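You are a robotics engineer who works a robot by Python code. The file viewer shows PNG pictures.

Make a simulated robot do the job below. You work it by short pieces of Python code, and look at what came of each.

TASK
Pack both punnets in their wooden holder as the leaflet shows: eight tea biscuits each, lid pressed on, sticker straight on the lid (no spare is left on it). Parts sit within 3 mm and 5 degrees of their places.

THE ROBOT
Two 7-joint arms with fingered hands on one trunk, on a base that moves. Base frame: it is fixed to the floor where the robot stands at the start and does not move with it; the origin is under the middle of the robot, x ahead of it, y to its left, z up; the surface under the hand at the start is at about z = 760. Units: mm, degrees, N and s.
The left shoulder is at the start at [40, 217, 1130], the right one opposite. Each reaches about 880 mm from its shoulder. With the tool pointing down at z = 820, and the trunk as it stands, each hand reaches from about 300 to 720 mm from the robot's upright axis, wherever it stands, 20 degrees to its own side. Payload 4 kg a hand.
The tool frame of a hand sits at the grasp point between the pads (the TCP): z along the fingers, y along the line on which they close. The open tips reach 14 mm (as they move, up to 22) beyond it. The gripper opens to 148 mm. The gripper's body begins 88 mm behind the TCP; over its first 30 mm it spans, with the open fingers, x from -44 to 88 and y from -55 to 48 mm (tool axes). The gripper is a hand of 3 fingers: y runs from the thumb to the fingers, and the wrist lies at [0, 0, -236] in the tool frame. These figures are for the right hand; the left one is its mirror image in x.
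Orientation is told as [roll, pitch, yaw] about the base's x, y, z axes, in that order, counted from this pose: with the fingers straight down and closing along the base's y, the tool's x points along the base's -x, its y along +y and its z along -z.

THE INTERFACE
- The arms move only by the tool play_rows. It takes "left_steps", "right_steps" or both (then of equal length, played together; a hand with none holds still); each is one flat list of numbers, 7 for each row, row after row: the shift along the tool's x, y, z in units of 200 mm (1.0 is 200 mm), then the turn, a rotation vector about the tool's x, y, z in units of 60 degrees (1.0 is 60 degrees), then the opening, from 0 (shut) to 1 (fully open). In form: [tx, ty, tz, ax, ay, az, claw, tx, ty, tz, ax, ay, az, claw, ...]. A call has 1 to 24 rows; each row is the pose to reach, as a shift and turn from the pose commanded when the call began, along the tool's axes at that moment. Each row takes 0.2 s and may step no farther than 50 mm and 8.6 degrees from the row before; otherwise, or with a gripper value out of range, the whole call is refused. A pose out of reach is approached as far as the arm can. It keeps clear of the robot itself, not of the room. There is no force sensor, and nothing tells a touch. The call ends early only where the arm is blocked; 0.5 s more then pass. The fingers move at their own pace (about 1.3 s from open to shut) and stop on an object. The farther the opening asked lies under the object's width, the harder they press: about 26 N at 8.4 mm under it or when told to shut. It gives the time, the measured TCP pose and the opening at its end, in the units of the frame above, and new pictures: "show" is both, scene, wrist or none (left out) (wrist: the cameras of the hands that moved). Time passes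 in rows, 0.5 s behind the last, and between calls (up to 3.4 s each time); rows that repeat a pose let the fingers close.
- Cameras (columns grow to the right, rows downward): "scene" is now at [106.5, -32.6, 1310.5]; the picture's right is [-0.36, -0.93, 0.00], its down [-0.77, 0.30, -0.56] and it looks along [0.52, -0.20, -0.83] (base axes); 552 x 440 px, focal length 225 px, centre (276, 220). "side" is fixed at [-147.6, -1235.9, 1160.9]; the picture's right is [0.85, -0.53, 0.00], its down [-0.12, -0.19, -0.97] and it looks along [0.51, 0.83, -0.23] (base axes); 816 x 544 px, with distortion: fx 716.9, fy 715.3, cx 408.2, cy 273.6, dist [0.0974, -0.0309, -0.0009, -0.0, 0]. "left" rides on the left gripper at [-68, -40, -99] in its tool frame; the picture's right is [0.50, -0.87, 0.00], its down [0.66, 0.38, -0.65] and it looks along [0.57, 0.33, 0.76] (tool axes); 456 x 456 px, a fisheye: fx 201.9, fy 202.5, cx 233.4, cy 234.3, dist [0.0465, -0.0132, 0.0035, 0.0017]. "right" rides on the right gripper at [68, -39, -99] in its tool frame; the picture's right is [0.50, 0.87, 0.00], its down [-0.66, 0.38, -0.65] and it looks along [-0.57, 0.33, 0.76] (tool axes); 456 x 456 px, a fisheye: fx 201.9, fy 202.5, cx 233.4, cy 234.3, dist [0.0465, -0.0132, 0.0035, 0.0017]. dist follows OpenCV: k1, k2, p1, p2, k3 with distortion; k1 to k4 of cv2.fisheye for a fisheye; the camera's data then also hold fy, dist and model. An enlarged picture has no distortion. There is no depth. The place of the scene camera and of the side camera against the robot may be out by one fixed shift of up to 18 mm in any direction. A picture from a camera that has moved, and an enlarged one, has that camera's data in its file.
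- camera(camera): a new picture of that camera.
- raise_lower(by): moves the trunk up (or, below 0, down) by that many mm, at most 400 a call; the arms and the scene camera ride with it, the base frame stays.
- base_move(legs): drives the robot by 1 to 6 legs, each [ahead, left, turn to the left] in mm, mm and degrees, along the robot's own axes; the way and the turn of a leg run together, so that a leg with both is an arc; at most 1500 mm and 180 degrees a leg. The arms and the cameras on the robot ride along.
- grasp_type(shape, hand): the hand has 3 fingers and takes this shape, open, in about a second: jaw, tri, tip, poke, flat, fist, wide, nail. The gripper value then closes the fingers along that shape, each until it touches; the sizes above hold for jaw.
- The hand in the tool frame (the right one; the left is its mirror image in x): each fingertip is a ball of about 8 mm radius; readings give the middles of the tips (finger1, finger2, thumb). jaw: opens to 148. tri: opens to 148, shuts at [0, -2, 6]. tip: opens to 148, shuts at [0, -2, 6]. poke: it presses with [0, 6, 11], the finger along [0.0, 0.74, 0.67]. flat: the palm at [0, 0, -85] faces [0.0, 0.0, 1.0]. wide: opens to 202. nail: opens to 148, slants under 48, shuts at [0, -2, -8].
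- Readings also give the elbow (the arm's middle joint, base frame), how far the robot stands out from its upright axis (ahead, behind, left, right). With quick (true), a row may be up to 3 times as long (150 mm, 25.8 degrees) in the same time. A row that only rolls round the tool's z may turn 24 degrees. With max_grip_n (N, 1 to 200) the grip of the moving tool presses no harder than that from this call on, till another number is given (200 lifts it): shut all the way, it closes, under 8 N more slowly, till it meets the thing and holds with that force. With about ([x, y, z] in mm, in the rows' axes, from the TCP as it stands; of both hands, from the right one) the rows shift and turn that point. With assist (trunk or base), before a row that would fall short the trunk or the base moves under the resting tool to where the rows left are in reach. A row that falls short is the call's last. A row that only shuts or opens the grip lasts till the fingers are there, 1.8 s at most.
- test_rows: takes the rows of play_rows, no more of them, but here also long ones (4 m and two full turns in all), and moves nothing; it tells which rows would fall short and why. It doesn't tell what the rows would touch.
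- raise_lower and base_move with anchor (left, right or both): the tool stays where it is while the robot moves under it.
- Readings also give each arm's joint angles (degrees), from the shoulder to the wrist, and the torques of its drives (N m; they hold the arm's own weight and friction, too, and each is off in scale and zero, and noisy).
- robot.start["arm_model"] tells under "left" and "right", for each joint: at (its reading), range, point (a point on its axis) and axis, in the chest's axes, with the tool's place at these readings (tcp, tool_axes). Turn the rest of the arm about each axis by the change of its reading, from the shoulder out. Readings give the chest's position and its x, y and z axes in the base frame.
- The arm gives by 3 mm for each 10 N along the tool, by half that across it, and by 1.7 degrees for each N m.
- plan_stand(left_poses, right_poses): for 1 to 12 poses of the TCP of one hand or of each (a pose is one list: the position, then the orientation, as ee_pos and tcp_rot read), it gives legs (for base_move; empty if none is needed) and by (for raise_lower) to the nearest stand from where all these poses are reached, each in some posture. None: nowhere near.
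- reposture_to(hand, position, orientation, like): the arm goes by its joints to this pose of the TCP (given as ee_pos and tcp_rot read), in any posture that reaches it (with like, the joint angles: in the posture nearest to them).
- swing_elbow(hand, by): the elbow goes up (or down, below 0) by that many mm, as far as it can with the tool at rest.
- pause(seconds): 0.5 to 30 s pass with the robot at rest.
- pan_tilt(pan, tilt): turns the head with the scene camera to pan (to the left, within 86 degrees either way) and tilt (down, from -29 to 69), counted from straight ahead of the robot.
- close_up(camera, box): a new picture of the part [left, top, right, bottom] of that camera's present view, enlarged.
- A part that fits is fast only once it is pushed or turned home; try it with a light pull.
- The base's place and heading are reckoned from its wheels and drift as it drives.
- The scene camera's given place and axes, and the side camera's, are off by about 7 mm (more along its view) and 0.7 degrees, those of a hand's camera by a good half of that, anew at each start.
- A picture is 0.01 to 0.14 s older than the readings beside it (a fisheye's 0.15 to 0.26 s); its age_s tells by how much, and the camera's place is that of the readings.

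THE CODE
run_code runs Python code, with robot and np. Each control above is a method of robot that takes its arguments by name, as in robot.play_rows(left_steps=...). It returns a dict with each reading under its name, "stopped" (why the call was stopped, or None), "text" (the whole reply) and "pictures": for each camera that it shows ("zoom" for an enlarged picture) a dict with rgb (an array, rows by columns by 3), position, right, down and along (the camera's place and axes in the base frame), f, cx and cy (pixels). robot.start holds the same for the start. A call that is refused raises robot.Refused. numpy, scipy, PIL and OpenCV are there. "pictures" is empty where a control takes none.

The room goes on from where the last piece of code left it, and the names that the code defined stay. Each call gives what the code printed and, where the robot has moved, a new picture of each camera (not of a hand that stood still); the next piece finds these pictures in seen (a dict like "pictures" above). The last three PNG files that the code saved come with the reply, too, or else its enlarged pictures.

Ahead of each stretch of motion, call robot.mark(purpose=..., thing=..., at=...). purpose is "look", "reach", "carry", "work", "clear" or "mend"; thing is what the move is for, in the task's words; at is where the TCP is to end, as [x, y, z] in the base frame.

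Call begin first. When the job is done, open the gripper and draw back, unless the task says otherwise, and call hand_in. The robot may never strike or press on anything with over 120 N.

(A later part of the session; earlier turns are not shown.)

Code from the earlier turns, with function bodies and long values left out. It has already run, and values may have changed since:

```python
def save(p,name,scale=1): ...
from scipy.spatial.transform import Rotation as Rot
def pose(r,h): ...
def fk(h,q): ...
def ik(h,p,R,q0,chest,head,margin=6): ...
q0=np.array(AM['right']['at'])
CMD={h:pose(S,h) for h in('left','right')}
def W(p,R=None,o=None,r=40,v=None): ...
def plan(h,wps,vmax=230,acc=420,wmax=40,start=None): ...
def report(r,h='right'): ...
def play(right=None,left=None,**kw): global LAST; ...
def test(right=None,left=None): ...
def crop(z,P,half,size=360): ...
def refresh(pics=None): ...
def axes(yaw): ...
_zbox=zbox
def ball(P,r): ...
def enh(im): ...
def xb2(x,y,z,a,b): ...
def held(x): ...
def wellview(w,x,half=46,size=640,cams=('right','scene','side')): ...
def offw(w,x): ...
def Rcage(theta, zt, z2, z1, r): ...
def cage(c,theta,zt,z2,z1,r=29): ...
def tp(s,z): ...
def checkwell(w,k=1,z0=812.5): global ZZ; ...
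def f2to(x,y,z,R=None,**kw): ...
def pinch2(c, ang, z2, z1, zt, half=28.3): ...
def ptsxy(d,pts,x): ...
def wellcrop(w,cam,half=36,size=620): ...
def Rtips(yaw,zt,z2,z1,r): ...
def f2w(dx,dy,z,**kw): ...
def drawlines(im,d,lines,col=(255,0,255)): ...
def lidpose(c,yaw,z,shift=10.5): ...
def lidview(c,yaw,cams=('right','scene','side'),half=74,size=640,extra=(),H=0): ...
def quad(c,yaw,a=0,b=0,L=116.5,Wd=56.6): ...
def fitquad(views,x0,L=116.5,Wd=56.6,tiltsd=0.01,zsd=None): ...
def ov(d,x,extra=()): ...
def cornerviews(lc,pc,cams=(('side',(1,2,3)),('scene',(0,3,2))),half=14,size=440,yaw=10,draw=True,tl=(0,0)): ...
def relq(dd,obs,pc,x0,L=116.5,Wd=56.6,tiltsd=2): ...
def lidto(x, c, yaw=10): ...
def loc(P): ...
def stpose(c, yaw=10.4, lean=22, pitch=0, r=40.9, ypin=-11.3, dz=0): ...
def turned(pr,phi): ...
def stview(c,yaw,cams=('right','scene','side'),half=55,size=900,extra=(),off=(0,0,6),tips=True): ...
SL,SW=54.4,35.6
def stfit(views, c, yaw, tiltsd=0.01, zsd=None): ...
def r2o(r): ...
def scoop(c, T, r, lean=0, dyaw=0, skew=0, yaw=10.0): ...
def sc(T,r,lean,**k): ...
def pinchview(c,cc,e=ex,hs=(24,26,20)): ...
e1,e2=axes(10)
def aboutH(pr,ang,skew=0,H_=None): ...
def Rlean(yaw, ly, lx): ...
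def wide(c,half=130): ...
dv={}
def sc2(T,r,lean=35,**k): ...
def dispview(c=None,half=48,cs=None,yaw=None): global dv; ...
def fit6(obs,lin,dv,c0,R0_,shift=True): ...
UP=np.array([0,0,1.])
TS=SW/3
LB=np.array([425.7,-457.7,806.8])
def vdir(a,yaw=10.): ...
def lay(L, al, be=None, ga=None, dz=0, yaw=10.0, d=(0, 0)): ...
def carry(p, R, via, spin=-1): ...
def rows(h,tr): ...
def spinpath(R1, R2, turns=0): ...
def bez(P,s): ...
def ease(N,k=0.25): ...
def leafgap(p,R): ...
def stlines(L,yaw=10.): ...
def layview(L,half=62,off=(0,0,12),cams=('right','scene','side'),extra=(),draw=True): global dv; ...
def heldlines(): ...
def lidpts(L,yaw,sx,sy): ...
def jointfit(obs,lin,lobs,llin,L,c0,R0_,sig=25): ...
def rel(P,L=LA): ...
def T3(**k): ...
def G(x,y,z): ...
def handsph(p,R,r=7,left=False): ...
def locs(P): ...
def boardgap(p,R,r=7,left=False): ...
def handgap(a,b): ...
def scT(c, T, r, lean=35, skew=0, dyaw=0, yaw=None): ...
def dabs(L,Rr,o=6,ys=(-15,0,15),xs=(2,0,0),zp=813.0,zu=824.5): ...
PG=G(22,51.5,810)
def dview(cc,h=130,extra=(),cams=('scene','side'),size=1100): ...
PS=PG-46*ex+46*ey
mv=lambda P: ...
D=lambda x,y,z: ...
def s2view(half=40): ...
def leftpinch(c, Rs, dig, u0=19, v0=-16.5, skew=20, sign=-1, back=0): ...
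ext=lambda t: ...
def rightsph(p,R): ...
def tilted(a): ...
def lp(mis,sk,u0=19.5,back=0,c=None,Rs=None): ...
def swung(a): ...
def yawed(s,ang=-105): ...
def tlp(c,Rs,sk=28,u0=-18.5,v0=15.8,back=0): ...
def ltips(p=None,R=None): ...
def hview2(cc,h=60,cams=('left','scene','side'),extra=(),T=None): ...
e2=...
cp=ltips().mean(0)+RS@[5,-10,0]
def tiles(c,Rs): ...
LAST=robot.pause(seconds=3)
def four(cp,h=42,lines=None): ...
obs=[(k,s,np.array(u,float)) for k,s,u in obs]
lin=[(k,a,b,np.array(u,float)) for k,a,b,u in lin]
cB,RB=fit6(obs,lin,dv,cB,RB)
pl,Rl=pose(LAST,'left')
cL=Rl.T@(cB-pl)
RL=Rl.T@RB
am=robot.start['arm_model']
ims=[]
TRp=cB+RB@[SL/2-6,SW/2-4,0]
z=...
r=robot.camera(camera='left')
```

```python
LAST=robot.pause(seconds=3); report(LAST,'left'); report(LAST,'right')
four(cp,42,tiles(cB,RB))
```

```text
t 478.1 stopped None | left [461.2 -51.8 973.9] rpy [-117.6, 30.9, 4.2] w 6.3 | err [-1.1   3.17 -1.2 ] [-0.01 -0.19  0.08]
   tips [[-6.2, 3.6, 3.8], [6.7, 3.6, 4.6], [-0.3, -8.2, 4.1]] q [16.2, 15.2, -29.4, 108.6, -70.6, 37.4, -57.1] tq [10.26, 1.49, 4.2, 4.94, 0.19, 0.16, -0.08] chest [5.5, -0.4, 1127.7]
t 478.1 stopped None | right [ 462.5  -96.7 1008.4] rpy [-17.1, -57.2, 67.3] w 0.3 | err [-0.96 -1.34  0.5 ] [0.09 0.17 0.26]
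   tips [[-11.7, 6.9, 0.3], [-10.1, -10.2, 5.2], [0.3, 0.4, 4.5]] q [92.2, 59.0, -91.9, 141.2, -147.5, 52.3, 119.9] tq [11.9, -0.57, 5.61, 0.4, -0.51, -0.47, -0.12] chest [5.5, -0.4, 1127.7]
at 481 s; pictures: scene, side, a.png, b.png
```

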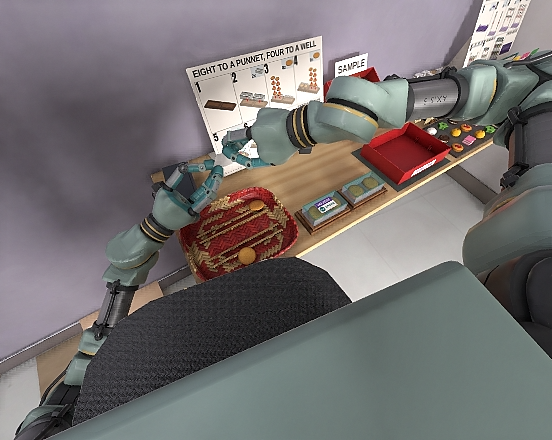

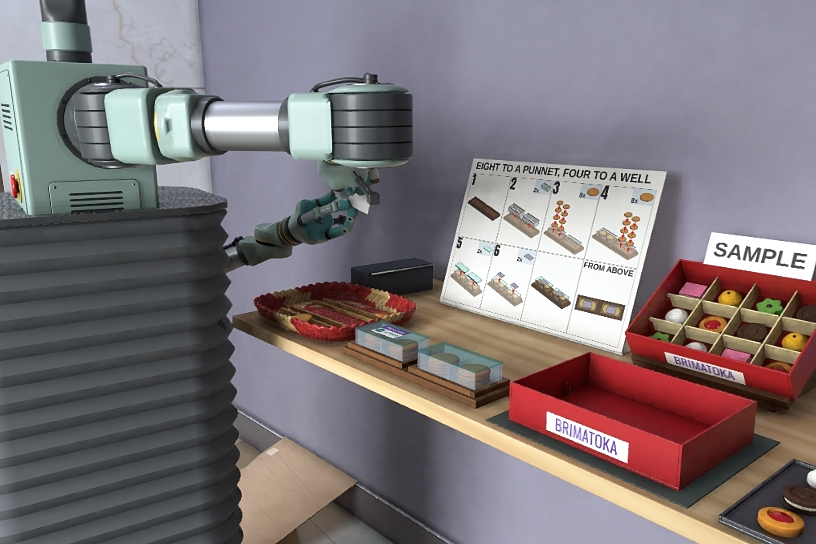

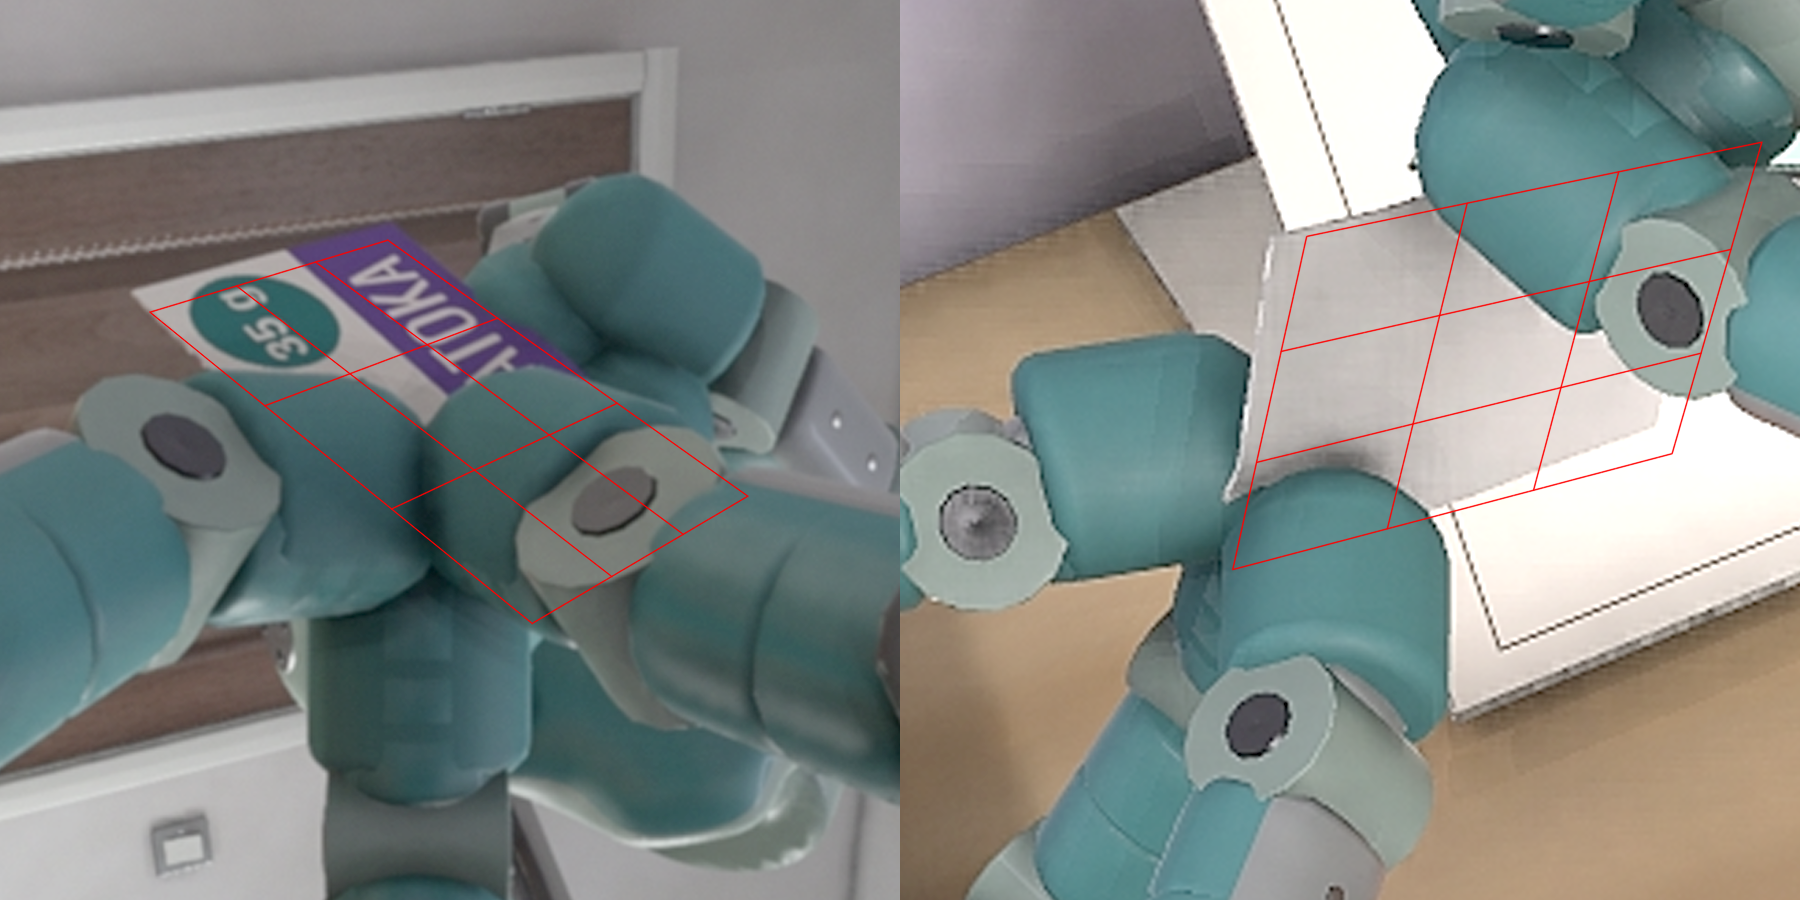

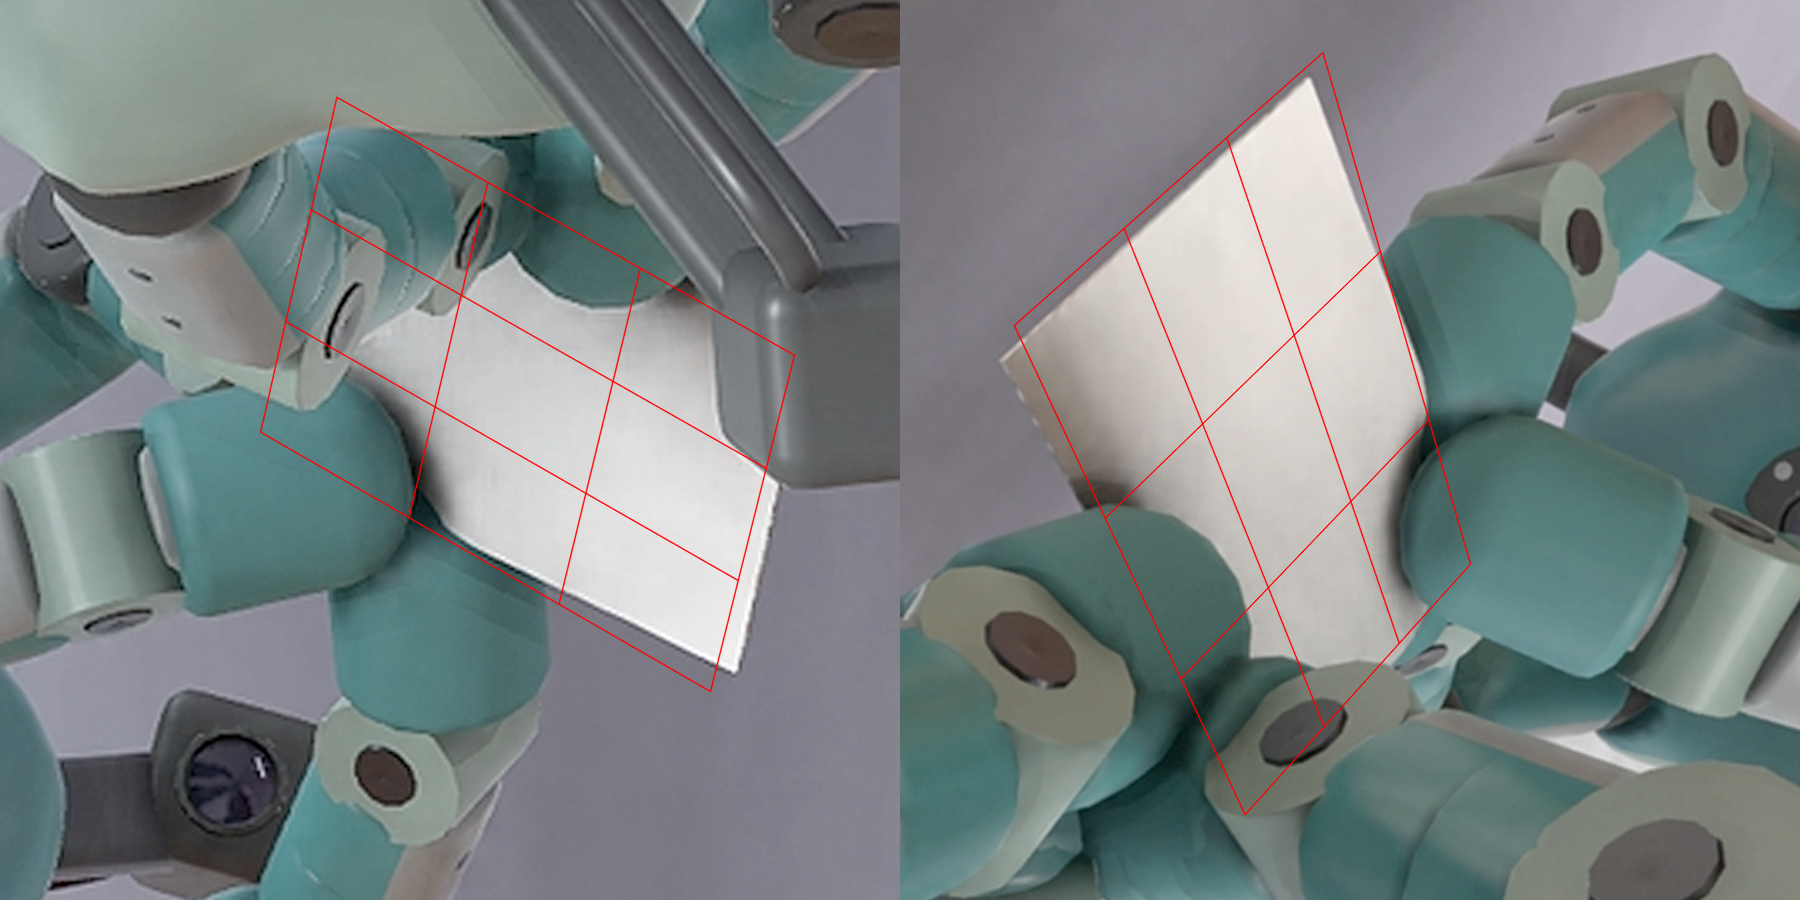

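```python
obs=[('left',(1,-1),(392,221)),('left',(1,1),(131,291)),('left',(1,None),(287,250)),('right',(1,1),(411,76)),('right',(1,-1),(101,359)),('scene',(-1,-1),(372,233)),('scene',(1,1),(754,423)),('side',(1,1),(738,673))]
obs=[(k,s,np.array(u,float)) for k,s,u in obs]
lin=[('right',(1,1),(-1,1),(510,325)),('right',(1,-1),(-1,-1),(180,505)),('scene',(1,1),(-1,1),(540,508)),('side',(1,1),(-1,1),(470,547)),('side',(1,1),(1,-1),(780,487)),('scene',(-1,-1),(1,-1),(522,198)),('scene',(-1,-1),(-1,1),(340,450)),('left',(1,-1),(-1,-1),(580,368))]
lin=[(k,a,b,np.array(u,float)) for k,a,b,u in lin]
cB,RB=fit6(obs,lin,dv,cB,RB)
print('left tips',[np.round(RB.T@(t-cB),1) for t in ltips()])
pl,Rl=pose(LAST,'left'); cL=Rl.T@(cB-pl); RL=Rl.T@RB; print(cL,RL,'back dir in sticker frame',-RB.T@Rl[:,2])
def layL(L,al,be=None,ga=None,dz=0,yaw=10.,d=(0,0)):
    be=al if be is None else be; ga=be if ga is None else ga
    a,b=axes(yaw); vv=lambda t: np.cos(np.radians(t))*a+np.sin(np.radians(t))*UP
    u=-b; v=vv(al); RF=np.array([u,v,np.cross(u,v)]).T
    E=L-SW/2*a+UP*(0.8+dz)+d[0]*a+d[1]*b; H=E+TS*(vv(ga)+vv(be)); o=H-TS/2*v
    R=RF@RL.T; return o-R@cL,R
def lidgap(p,R,L=LB):
    C,r=handsph(p,R,7,True); Q=np.array([(C-L)@e1,(C-L)@e2,C[:,2]-L[2]]).T; out=[]
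    for c0,hf in (([0,0,-22],[28.3,58.3,22]),([0,148,-22],[28.3,58.3,22]),([0,74,-100],[400,600,56])):
        g=np.linalg.norm(np.maximum(np.abs(Q-c0)-hf,0),axis=1)-r; out.append((round(g.min(),1),int(g.argmin())))
    return out
for s in ((60,60,60,10),(61,50,46,0),(63,38,29,0),(69,23,9,0),(72,11,1,0),(75,3,0,0),(80,3,0,0),(86,3,0,0)):
    print(s,lidgap(*layL(LB,*s)),np.round(layL(LB,*s)[0],1))
q0=np.array(LAST['left_joint angles'],float); ch=np.array(LAST['chest position'])
for bx,by,hd in ((0,0,-25),(0,0,-35),(30,-170,0),(20,-120,-15),(35,-200,-10)):
    chest=np.array([bx,by,0])+Rot.from_euler('z',hd,degrees=True).apply(ch)
    for s in ((60,60,60,10),(80,3,0,0)):
        q,e=ik('left',*layL(LB,*s),q0+[20,0,-20,-30,0,0,170],chest,hd); el=chest+Rot.from_euler('z',hd,degrees=True).apply(fk('left',q)[2][3])
        print(bx,by,hd,s,np.round(q),round(e,1),'elbow',np.round(el))
```

```text
res [-0.9 -1.1  2.1  0.9  0.1 -0.6  0.3 -0.6 -0.5  0.1 -0.7  1.9  0.7  1.1 -0.5  0.7 -1.3  1.  -1.8 -0.6  0.1  1.3  0.9 -1.  -2.   0.2  1.6  1.8  0.  -0.9  1.
 -0.4  1.2] vb -2.2965768981804238 shifts [-20.18   2.06  15.92  17.73   0.03  -8.96  10.18  -4.19]
left tips [array([-12.4,  23.5,   7.3]), array([-18.5,  17.2,  -2.2]), array([-20.7,  13.9,  10.9])]
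[ 3.27  0.89 29.54] [[-0.51 -0.45 -0.73]
 [ 0.46  0.57 -0.68]
 [ 0.72 -0.69 -0.09]] back dir in sticker frame [-0.72  0.69  0.09]
Traceback (most recent call last):
  File "code263", line 21, in <module>
    print(s,lidgap(*layL(LB,*s)),np.round(layL(LB,*s)[0],1))
            ~~~~~~^^^^^^^^^^^^^^
  File "code263", line 16, in lidgap
    C,r=handsph(p,R,7,True); Q=np.array([(C-L)@e1,(C-L)@e2,C[:,2]-L[2]]).T; out=[]
                                                        ^^
NameError: name 'e2' is not defined
at 481 s; pictures: none, as the robot has not moved
```

```python
e1,e2=axes(10.)
for s in ((60,60,60,10),(61,50,46,0),(63,38,29,0),(69,23,9,0),(72,11,1,0),(75,3,0,0),(80,3,0,0),(86,3,0,0)):
    print(s,lidgap(*layL(LB,*s)),np.round(layL(LB,*s)[0],1))
q0=np.array(LAST['left_joint angles'],float); ch=np.array(LAST['chest position'])
for bx,by,hd in ((0,0,-25),(0,0,-35),(30,-170,0),(20,-120,-15),(35,-200,-10)):
    chest=np.array([bx,by,0])+Rot.from_euler('z',hd,degrees=True).apply(ch)
    for s in ((60,60,60,10),(80,3,0,0)):
        q,er=ik('left',*layL(LB,*s),q0+[20,0,-20,-30,0,0,170],chest,hd); el=chest+Rot.from_euler('z',hd,degrees=True).apply(fk('left',q)[2][3])
        print(bx,by,hd,s,np.round(q),round(er,1),'elbow',np.round(el))
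print(LAST['left_elbow'],LAST['right_elbow'],LAST['stands out'],LAST['robot x, y, heading'],LAST['trunk travel left (down, up)'],LAST["left joints allow a turn about the tool's z of"] if "left joints allow a turn about the tool's z of" in LAST else None)
print(PG,PS)
```

```text
(60, 60, 60, 10) [(np.float64(28.4), 21), (np.float64(45.9), 26), (np.float64(72.4), 21)] [ 419.2 -438.5  854.2]
(61, 50, 46, 0) [(np.float64(15.9), 21), (np.float64(38.3), 26), (np.float64(59.9), 21)] [ 422.9 -437.9  841.3]
(63, 38, 29, 0) [(np.float64(12.1), 21), (np.float64(37.8), 26), (np.float64(56.1), 21)] [ 426.1 -437.3  836.8]
(69, 23, 9, 0) [(np.float64(7.0), 17), (np.float64(29.6), 43), (np.float64(51.0), 17)] [ 427.3 -437.1  830.4]
(72, 11, 1, 0) [(np.float64(3.2), 17), (np.float64(24.9), 43), (np.float64(47.2), 17)] [ 427.3 -437.1  826.4]
(75, 3, 0, 0) [(np.float64(1.4), 34), (np.float64(22.2), 43), (np.float64(45.4), 34)] [ 426.7 -437.2  824.5]
(80, 3, 0, 0) [(np.float64(0.7), 34), (np.float64(20.0), 43), (np.float64(44.7), 34)] [ 425.3 -437.4  824.3]
(86, 3, 0, 0) [(np.float64(-0.2), 38), (np.float64(17.6), 43), (np.float64(43.8), 38)] [ 423.7 -437.7  823.9]
0 0 -25 (60, 60, 60, 10) [ 100.   -8. -136.   72.   21.   10.  166.] 0.0 elbow [ 422.  -35. 1168.]
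0 0 -25 (80, 3, 0, 0) [ 102.  -14. -141.   77.   25.  -11.  164.] 0.0 elbow [ 398.  -63. 1177.]
0 0 -35 (60, 60, 60, 10) [ 71.  16. -81.  84.  83. -47.  92.] 0.0 elbow [ 478.   18. 1010.]
0 0 -35 (80, 3, 0, 0) [  98.    4. -131.   88.   41.  -25.  146.] 0.0 elbow [ 457.  -54. 1158.]
30 -170 0 (60, 60, 60, 10) [ 101.  -10. -128.   89.    6.    9.  166.] 0.0 elbow [ 423.  -40. 1174.]
30 -170 0 (80, 3, 0, 0) [  34.  -14.  -42.   86. -158.   95.  166.] 48.7 elbow [285. -59. 846.]
20 -120 -15 (60, 60, 60, 10) [ 101.   -1. -130.   92.   14.    1.  166.] 0.0 elbow [ 458.  -40. 1177.]
20 -120 -15 (80, 3, 0, 0) [ 100.   -4. -131.   98.   28.  -24.  152.] 0.0 elbow [ 450.  -63. 1170.]
35 -200 -10 (60, 60, 60, 10) [ 102.    6. -129.  104.    9.   -2.  166.] 0.0 elbow [ 471.  -44. 1180.]
35 -200 -10 (80, 3, 0, 0) [  27.   -3.  -32.  100. -158.  100.  166.] 56.7 elbow [296. -60. 814.]
[163.4, 295.8, 792.0] [256.8, -513.1, 1133.4] [529.0, 276.0, 367.0, 579.0] [2.5, -3.6, 0.1] [-293.0, 213.0] None
[647.49  27.48 810.  ] [593.94  64.42 810.  ]
at 481 s; pictures: none, as the robot has not moved
```

```python
p,R=CMD['right']
def swingto(R,z):
    z=np.array(z,float); z/=np.linalg.norm(z); ax=np.cross(R[:,2],z); return Rot.from_rotvec(ax/np.linalg.norm(ax)*np.arctan2(np.linalg.norm(ax),R[:,2]@z)).as_matrix()@R
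Rp=swingto(R,[0.45,0.15,-0.88])
trR=plan('right',[W(p+[-10,-26,14],R,0,r=15),W([430,-260,1000],None,60),W([390,-400,965],Rp,90)],vmax=200,acc=300,wmax=35)
test(right=trR)
q=np.array(LAST['right_joint angles'],float); ch=np.array(LAST['chest position'])
S=np.array([cB+RB@[u,v,0] for u in np.linspace(-27,27,7) for v in np.linspace(-18,18,5)])
for t in trR:
    q,er=ik('right',t[0],t[1],q,ch,0,2); C,rr=handsph(t[0],t[1],7+t[2]/2)
    print(np.round(t[0]),round(t[2]),np.round(q),round(er,1),handgap((C,rr),(S,np.zeros(len(S)))))
```

```text
12 rows: every row is in reach
right fingertips at the last pose, as now bent (base frame): [[391.0, -388.0, 967.0], [405.0, -399.0, 967.0], [391.0, -399.0, 961.0]]
[ 462. -100. 1010.] 0 [  93.   60.  -92.  141. -145.   51.  119.] 0.0 2.1
[ 457. -114. 1017.] 0 [  94.   63.  -92.  141. -141.   50.  116.] 0.0 16.4
[ 451. -138. 1019.] 7 [  97.   67.  -93.  142. -135.   50.  111.] 0.0 34.6
[ 445. -173. 1014.] 23 [ 100.   72.  -94.  141. -127.   52.  101.] 0.0 56.4
[ 438. -211. 1008.] 39 [ 102.   76.  -95.  140. -120.   56.   92.] 0.0 82.9
[ 432. -248. 1002.] 55 [ 104.   80.  -95.  138. -116.   62.   83.] 0.0 110.7
[ 423. -284.  994.] 65 [ 106.   84.  -96.  137. -114.   67.   75.] 0.0 141.0
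[ 413. -320.  985.] 73 [ 106.   87.  -96.  135. -114.   73.   68.] 0.0 172.4
[ 403. -354.  976.] 80 [ 106.   90.  -95.  134. -115.   79.   61.] 0.0 201.8
[ 396. -380.  970.] 86 [ 106.   92.  -95.  132. -117.   83.   57.] 0.0 224.0
[ 391. -395.  966.] 89 [ 106.   93.  -95.  131. -118.   85.   54.] 0.0 237.5
[ 390. -400.  965.] 90 [ 106.   93.  -95.  131. -118.   86.   53.] 0.0 242.1
at 483 s; pictures: scene, side
```

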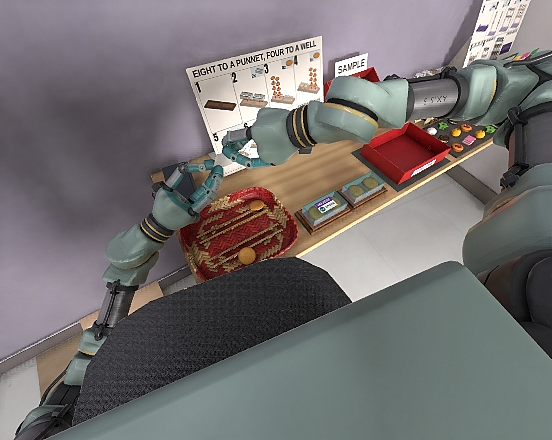

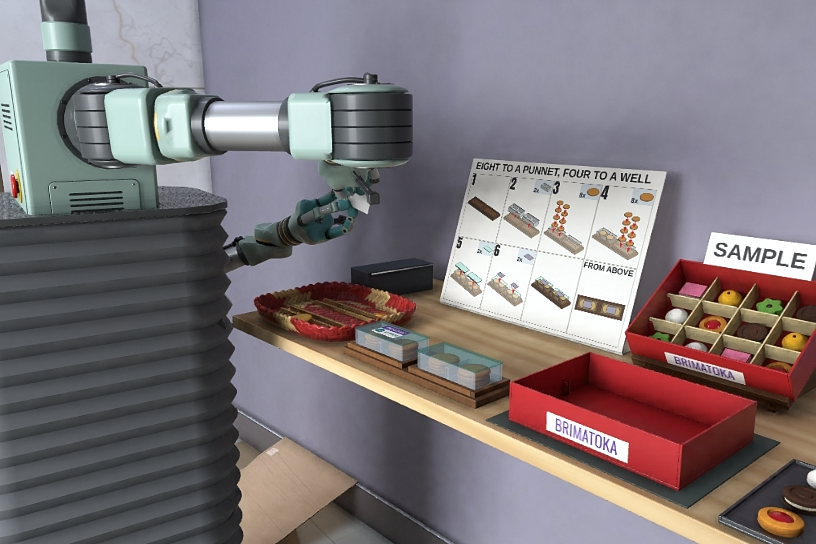

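```python
robot.mark(purpose='clear',thing='second sticker',at=[390.,-400.,965.])
play(right=trR); report(LAST,'left')
def three(cp,h=42,lines=None,cams=('left','scene','side'),size=900):
    ims=[]
    for cam in cams:
        refresh({cam:robot.camera(camera=cam)['pictures'][cam]})
        z=_zbox(cam,ball(cp,h+10),3); d=crop(z,cp,h,size); dv[cam]=d; ims.append(drawlines(enh(d['rgb']).copy(),d,lines or [],(255,0,0)))
    for im,n in zip(ims,'abc'): save(im,n+'.png')
cp=cB+RB@[-5,3,0]
three(cp,42,tiles(cB,RB))
```

```text
t 486.9 stopped None | right [ 390.3 -401.6  965. ] rpy [-15.9, -24.0, 54.3] w 89.8 | err [ 0.3 -1.6  0. ] [ 0.45 -0.06  0.11]
   tips [[44.2, 26.0, 6.3], [-46.7, 26.3, 6.0], [0.2, -51.9, 6.2]] q [105.5, 93.7, -94.2, 131.5, -117.7, 85.6, 53.2] tq [4.8, -3.7, 5.57, 0.02, -0.31, -0.47, -0.07] chest [4.0, -0.5, 1126.9]
t 486.9 stopped None | left [460.8 -52.1 974.5] rpy [-117.6, 30.9, 4.2] w 5.8 | err [-1.5   2.87 -0.6 ] [-0.01 -0.19  0.08]
   tips [[-6.2, 3.6, 3.8], [6.7, 3.6, 4.6], [-0.3, -8.2, 4.1]] q [16.5, 15.2, -29.5, 108.8, -70.8, 37.1, -56.5] tq [9.91, 1.75, 3.73, 4.87, 0.26, 0.01, -0.11] chest [4.0, -0.5, 1126.9]
at 487 s; pictures: scene, right, side, a.png, b.png, c.png
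```

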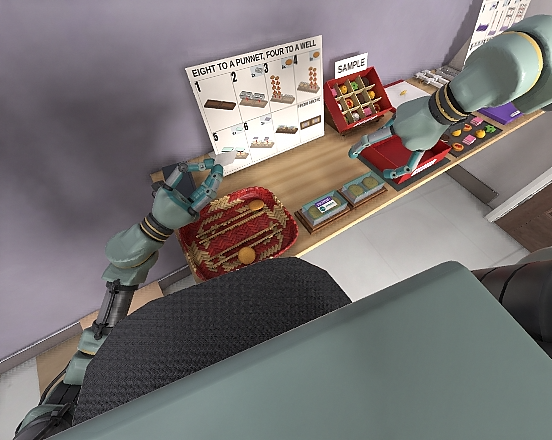

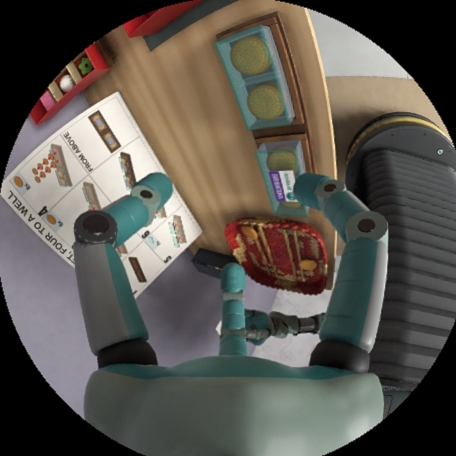

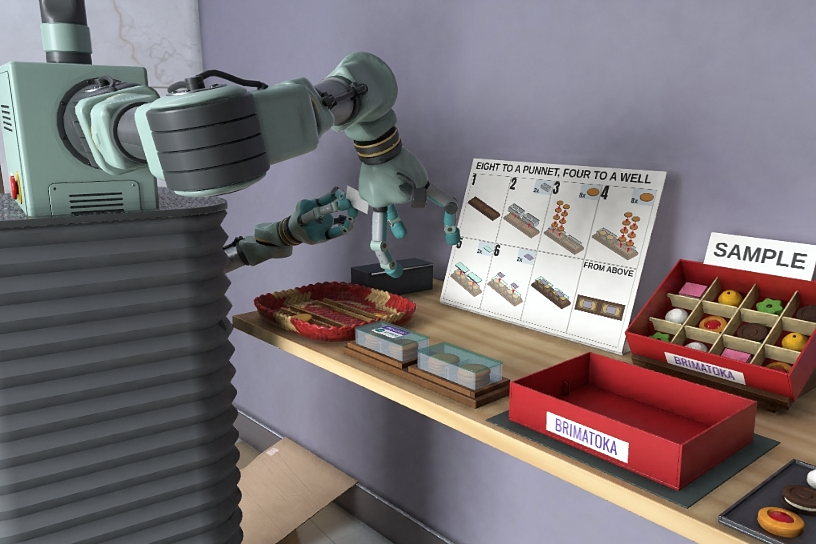

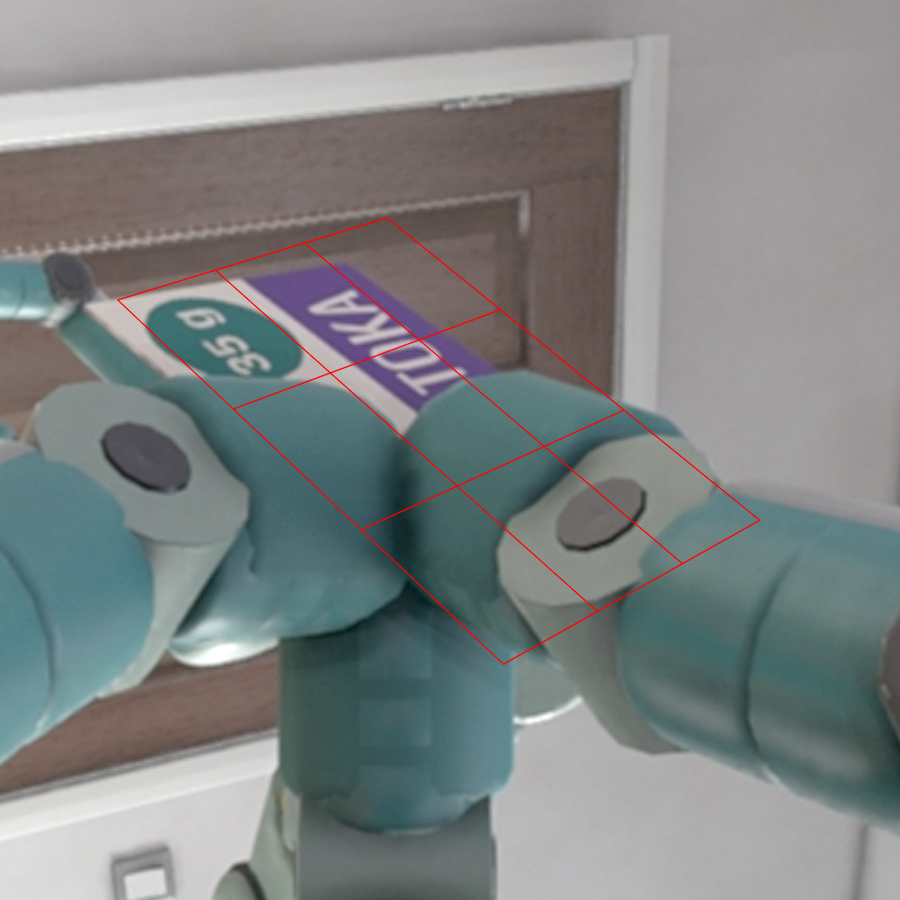

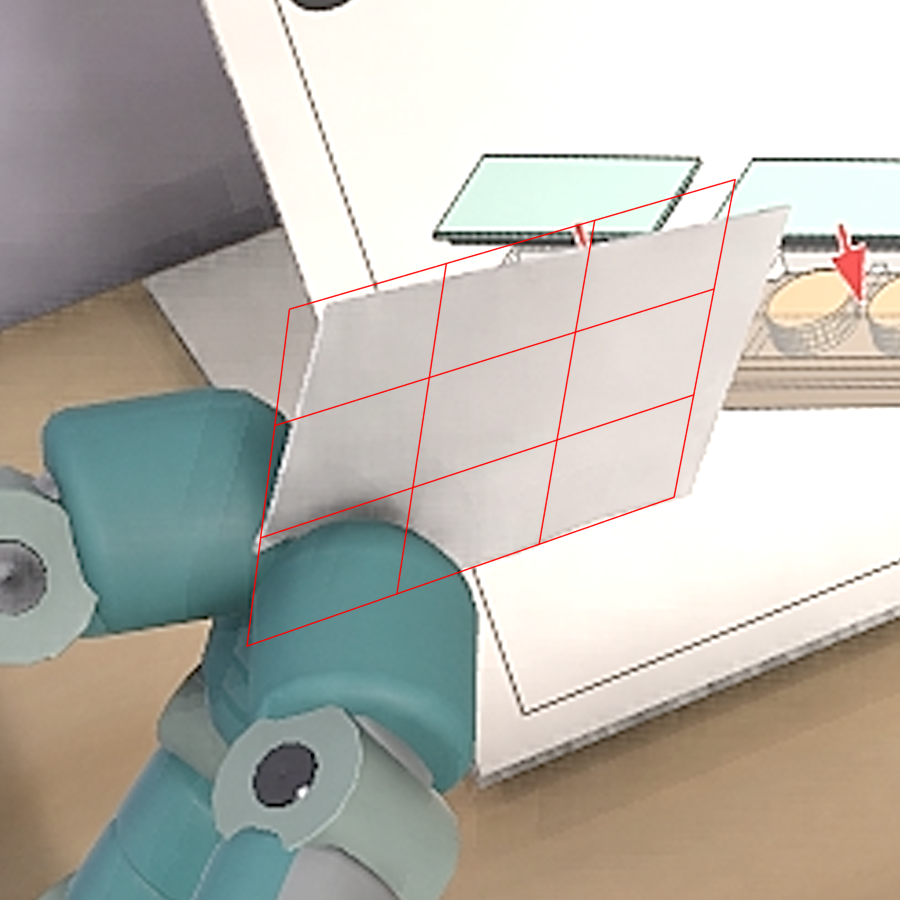

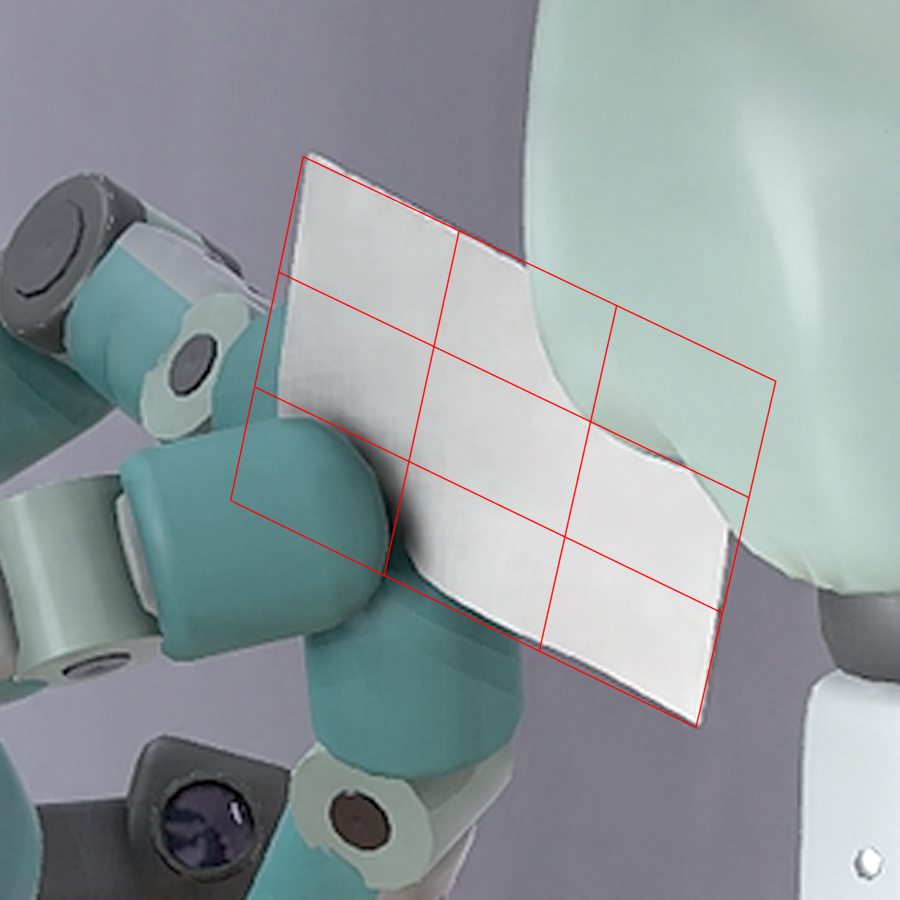

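```python
def A_(obs): return [tuple(list(o[:-1])+[np.array(o[-1],float)]) for o in obs]
obs=A_([('left',(1,-1),(346,264)),('left',(1,None),(241,279)),('scene',(-1,-1),(321,305)),('scene',(1,-1),(790,206)),('scene',(1,1),(691,492)),('side',(1,1),(699,724)),('side',(-1,-1),(311,152))])
lin=A_([('scene',(1,1),(-1,1),(465,570)),('side',(1,1),(-1,1),(450,597)),('side',(1,1),(1,-1),(730,530)),('side',(-1,-1),(1,-1),(525,265)),('side',(-1,-1),(-1,1),(278,410)),('scene',(-1,-1),(-1,1),(260,535)),('left',(1,-1),(-1,-1),(495,371)),('left',(1,1),(-1,1),(160,372)),('left',(1,None),(-1,None),(418,412))])
cB,RB=fit6(obs,lin,dv,cB,RB)
print('left tips',[np.round(RB.T@(t-cB),1) for t in ltips()])
pl,Rl=pose(LAST,'left'); cL=Rl.T@(cB-pl); RL=Rl.T@RB; print(cL,RL,'back dir in sticker frame',-RB.T@Rl[:,2])
for s in ((60,60,60,10),(69,23,9,0),(75,3,0,0),(80,3,0,0),(86,3,0,0)):
    print(s,lidgap(*layL(LB,*s)),np.round(layL(LB,*s)[0],1))
def Tb(bx,by,hd): return np.array([bx,by,0.]),Rot.from_euler('z',hd,degrees=True).as_matrix()
q0=np.array(LAST['left_joint angles'],float); ch=np.array(LAST['chest position'])
p0,Rl0=CMD['left']
for st in ((20,-120,-15),(35,-200,-10),(35,-200,0),(0,0,-33)):
    tb,Rb=Tb(*st); pH,RH=layL(LB,60,60,60,70); pP,RP=Rb.T@(pH-tb),Rb.T@RH
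    for turns in (0,1,-1):
        F,sp=spinpath(Rl0,RP,turns)
        if abs(sp)>260: continue
        tr=[(p0+(pP-p0)*s,F(s),0) for s in np.linspace(0,1,25)[1:]]
        q=q0.copy(); mx=0
        for t in tr: q,er=ik('left',t[0],t[1],q,ch,0,3); mx=max(mx,er)
        print(st,np.round(pP),'spin',round(sp),'q',np.round(q),'err',round(mx,1),'elbow',np.round(ch+fk('left',q)[2][3])); test(left=tr)
```

```text
res [-0.4 -0.7  0.6  1.  -1.   0.8 -0.5  0.   1.5  2.3  0.4  1.2 -0.3  0.3 -3.3 -2.3 -1.  -1.1 -1.7  1.1  0.8 -0.  -0.2 -1.9  0.6 -0.7 -0.3 -0.  -1.2  1.1] vb -2.4870047440314336 shifts [-18.82   6.19  -7.02  -3.07  -0.2  -11.56]
left tips [array([-15. ,  24.1,   5.1]), array([-20.3,  16.8,  -4.1]), array([-23.6,  15. ,   9.1])]
[ 3.22  3.16 31.05] [[-0.46 -0.53 -0.71]
 [ 0.52  0.49 -0.7 ]
 [ 0.72 -0.69  0.05]] back dir in sticker frame [-0.72  0.69 -0.05]
(60, 60, 60, 10) [(np.float64(24.7), 21), (np.float64(42.3), 26), (np.float64(68.7), 21)] [ 421.2 -435.7  853.3]
(69, 23, 9, 0) [(np.float64(4.8), 21), (np.float64(28.8), 43), (np.float64(48.7), 21)] [ 429.4 -434.3  829.9]
(75, 3, 0, 0) [(np.float64(0.8), 17), (np.float64(21.3), 43), (np.float64(44.8), 17)] [ 428.8 -434.4  824.3]
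(80, 3, 0, 0) [(np.float64(1.3), 17), (np.float64(19.3), 43), (np.float64(45.3), 17)] [ 427.4 -434.6  824.3]
(86, 3, 0, 0) [(np.float64(0.7), 34), (np.float64(16.8), 43), (np.float64(44.7), 34)] [ 425.8 -434.9  824.2]
(20, -120, -15) [ 469. -201.  913.] spin 132 q [  71.   10.  -77.   90. -104.   55. -134.] err 0.0 elbow [ 387.  252. 1014.]
24 rows: every row is in reach
left fingertips at the last pose, as now bent (base frame): [[470.0, -205.0, 915.0], [472.0, -198.0, 905.0], [460.0, -201.0, 909.0]]
(20, -120, -15) [ 469. -201.  913.] spin -228 q [ 106.    1. -130.   90.   20.   18.  156.] err 0.0 elbow [ 395.  203. 1210.]
24 rows: every row is in reach
left fingertips at the last pose, as now bent (base frame): [[470.0, -205.0, 915.0], [472.0, -198.0, 905.0], [460.0, -201.0, 909.0]]
(35, -200, -10) [ 421. -165.  913.] spin 133 q [  69.   16.  -76.  101. -105.   58. -134.] err 0.0 elbow [ 377.  291. 1003.]
24 rows: every row is in reach
left fingertips at the last pose, as now bent (base frame): [[422.0, -169.0, 915.0], [424.0, -163.0, 905.0], [412.0, -164.0, 909.0]]
(35, -200, -10) [ 421. -165.  913.] spin -227 q [ 107.    8. -128.  101.   14.   15.  157.] err 0.0 elbow [ 393.  245. 1213.]
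24 rows: every row is in reach
left fingertips at the last pose, as now bent (base frame): [[422.0, -169.0, 915.0], [424.0, -163.0, 905.0], [412.0, -164.0, 909.0]]
(35, -200, 0) [ 386. -236.  913.] spin 134 q [  70.    4.  -77.   92. -100.   61. -144.] err 0.0 elbow [ 386.  216. 1006.]
24 rows: every row is in reach
left fingertips at the last pose, as now bent (base frame): [[385.0, -240.0, 915.0], [388.0, -234.0, 905.0], [377.0, -233.0, 909.0]]
(35, -200, 0) [ 386. -236.  913.] spin -226 q [ 104.   -2. -124.   92.    0.   23.  165.] err 0.0 elbow [ 396.  178. 1198.]
24 rows: every row is in reach
left fingertips at the last pose, as now bent (base frame): [[385.0, -240.0, 915.0], [388.0, -234.0, 905.0], [377.0, -233.0, 909.0]]
(0, 0, -33) [ 591. -136.  913.] spin 130 q [  72.   14.  -75.   80. -106.   52. -129.] err 0.0 elbow [ 386.  280. 1023.]
24 rows: every row is in reach
left fingertips at the last pose, as now bent (base frame): [[593.0, -139.0, 915.0], [593.0, -132.0, 905.0], [582.0, -138.0, 909.0]]
(0, 0, -33) [ 591. -136.  913.] spin -230 q [ 106.    5. -137.   80.   31.   18.  155.] err 0.0 elbow [ 395.  227. 1208.]
24 rows: every row is in reach
left fingertips at the last pose, as now bent (base frame): [[593.0, -139.0, 915.0], [593.0, -132.0, 905.0], [582.0, -138.0, 909.0]]
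at 487 s; pictures: scene, side
```

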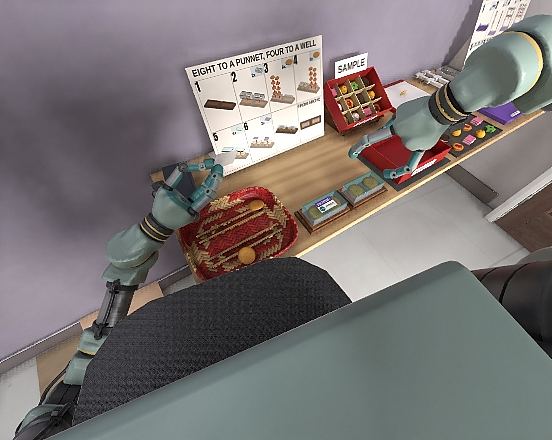

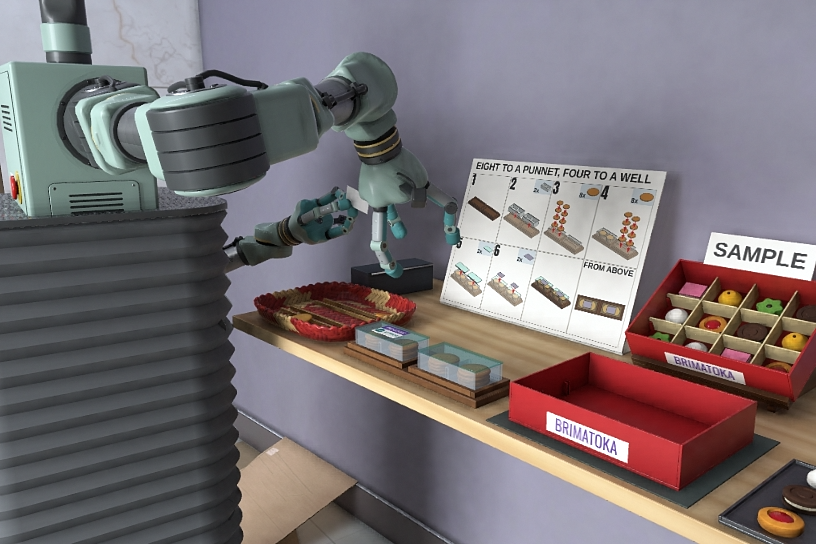

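```python
tb,Rb=Tb(10,-181,-15); pH,RH=layL(LB,60,60,60,70); pP,RP=Rb.T@(pH-tb),Rb.T@RH
chest=tb+Rb@ch; q=np.array([69,16,-76,101,-105,58,-134.])
for s in ((60,60,60,70),(60,60,60,10),(69,23,9,0),(86,3,0,0)):
    q,er=ik('left',*layL(LB,*s),q,chest,-15); print(s,np.round(q),round(er,1),np.round(chest+Rb@fk('left',q)[2][3]))
F,sp=spinpath(Rl0,RP,0)
N=24; ss=[(1-np.cos(np.pi*k/N))/2*0.7+0.3*k/N for k in range(1,N+1)]
trL=[(p0+(pP-p0)*s,F(s),0) for s in ss]
print(max(np.degrees(Rot.from_matrix(a[1].T@b[1]).magnitude()) for a,b in zip(trL[:-1],trL[1:])), pP)
print(min((handsph(t[0],t[1],7,True)[0][:,2]-handsph(t[0],t[1],7,True)[1]).min() for t in trL))
test(left=trL)
```

```text
(60, 60, 60, 70) [  69.   19.  -74.   98. -103.   58. -136.] 0.0 [ 451.   21. 1006.]
(60, 60, 60, 10) [  63.   19.  -76.   94. -104.   54. -141.] 0.0 [438.  22. 972.]
(69, 23, 9, 0) [  64.   19.  -80.   96. -114.   52. -138.] 0.0 [438.  22. 972.]
(86, 3, 0, 0) [  65.   18.  -83.  105. -140.   58. -127.] 0.0 [439.  14. 975.]
8.502082048375424 [ 463.11 -139.61  913.32]
834.0279451057904
24 rows: every row is in reach
left fingertips at the last pose, as now bent (base frame): [[464.0, -144.0, 915.0], [466.0, -137.0, 905.0], [454.0, -139.0, 909.0]]
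at 487 s; pictures: scene, side
```

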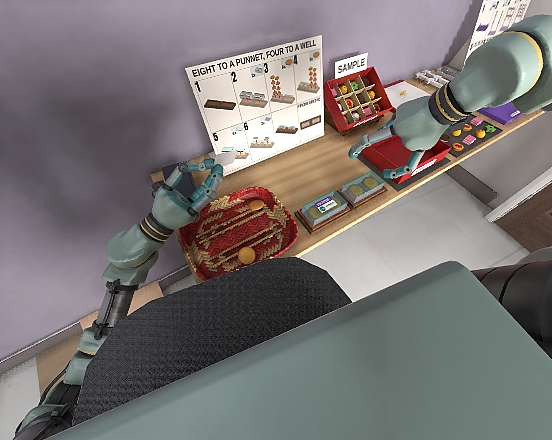

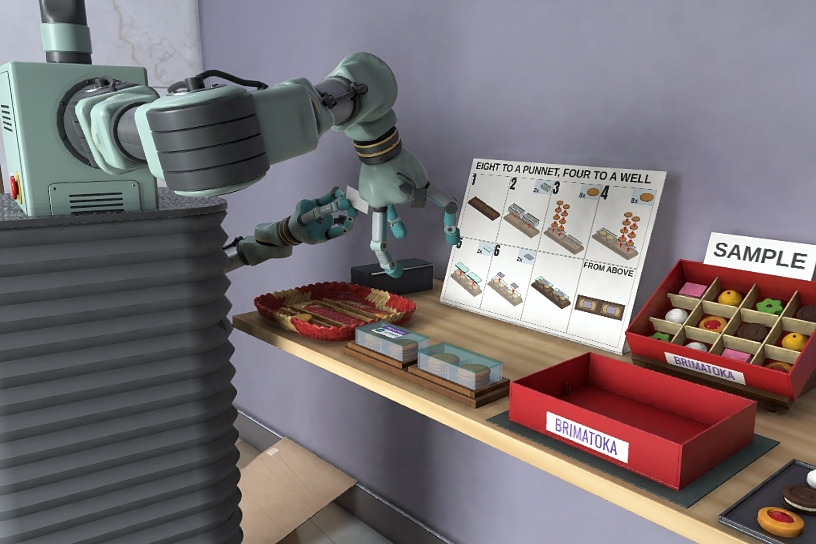

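```python
trL=[(p0+(pP-p0)*s,F(s),0) for s in ease(24,0.2)]
print(max(np.degrees(Rot.from_matrix(a[1].T@b[1]).magnitude()) for a,b in zip(trL[:-1],trL[1:])))
robot.mark(purpose='carry',thing='second sticker',at=[float(x) for x in pP])
play(left=trL); print(LAST['left_elbow'],LAST['stands out'])
def heldL():
    p,R=pose(LAST,'left'); return p+R@cL,R@RL
cB,RB=heldL(); cp=cB+RB@[-5,3,0]
three(cp,42,tiles(cB,RB))
```

```text
7.610813371077502
t 492.6 stopped None | left [ 462.7 -138.1  912.1] rpy [7.2, -54.5, -102.4] w 6.5 | err [-0.41  1.51 -1.22] [-0.08  0.04 -0.02]
   tips [[-5.2, 2.9, 3.5], [6.7, 3.6, 4.6], [-0.3, -8.2, 4.1]] q [68.6, 20.0, -74.1, 99.7, -104.1, 57.5, -134.8] tq [18.2, 1.99, 8.11, 2.15, 0.14, -0.33, -0.02] chest [4.3, -0.9, 1125.7]
[371.6, 312.1, 1000.3] [534.0, 276.0, 379.0, 652.0]
at 493 s; pictures: scene, left, side, a.png, b.png, c.png
```

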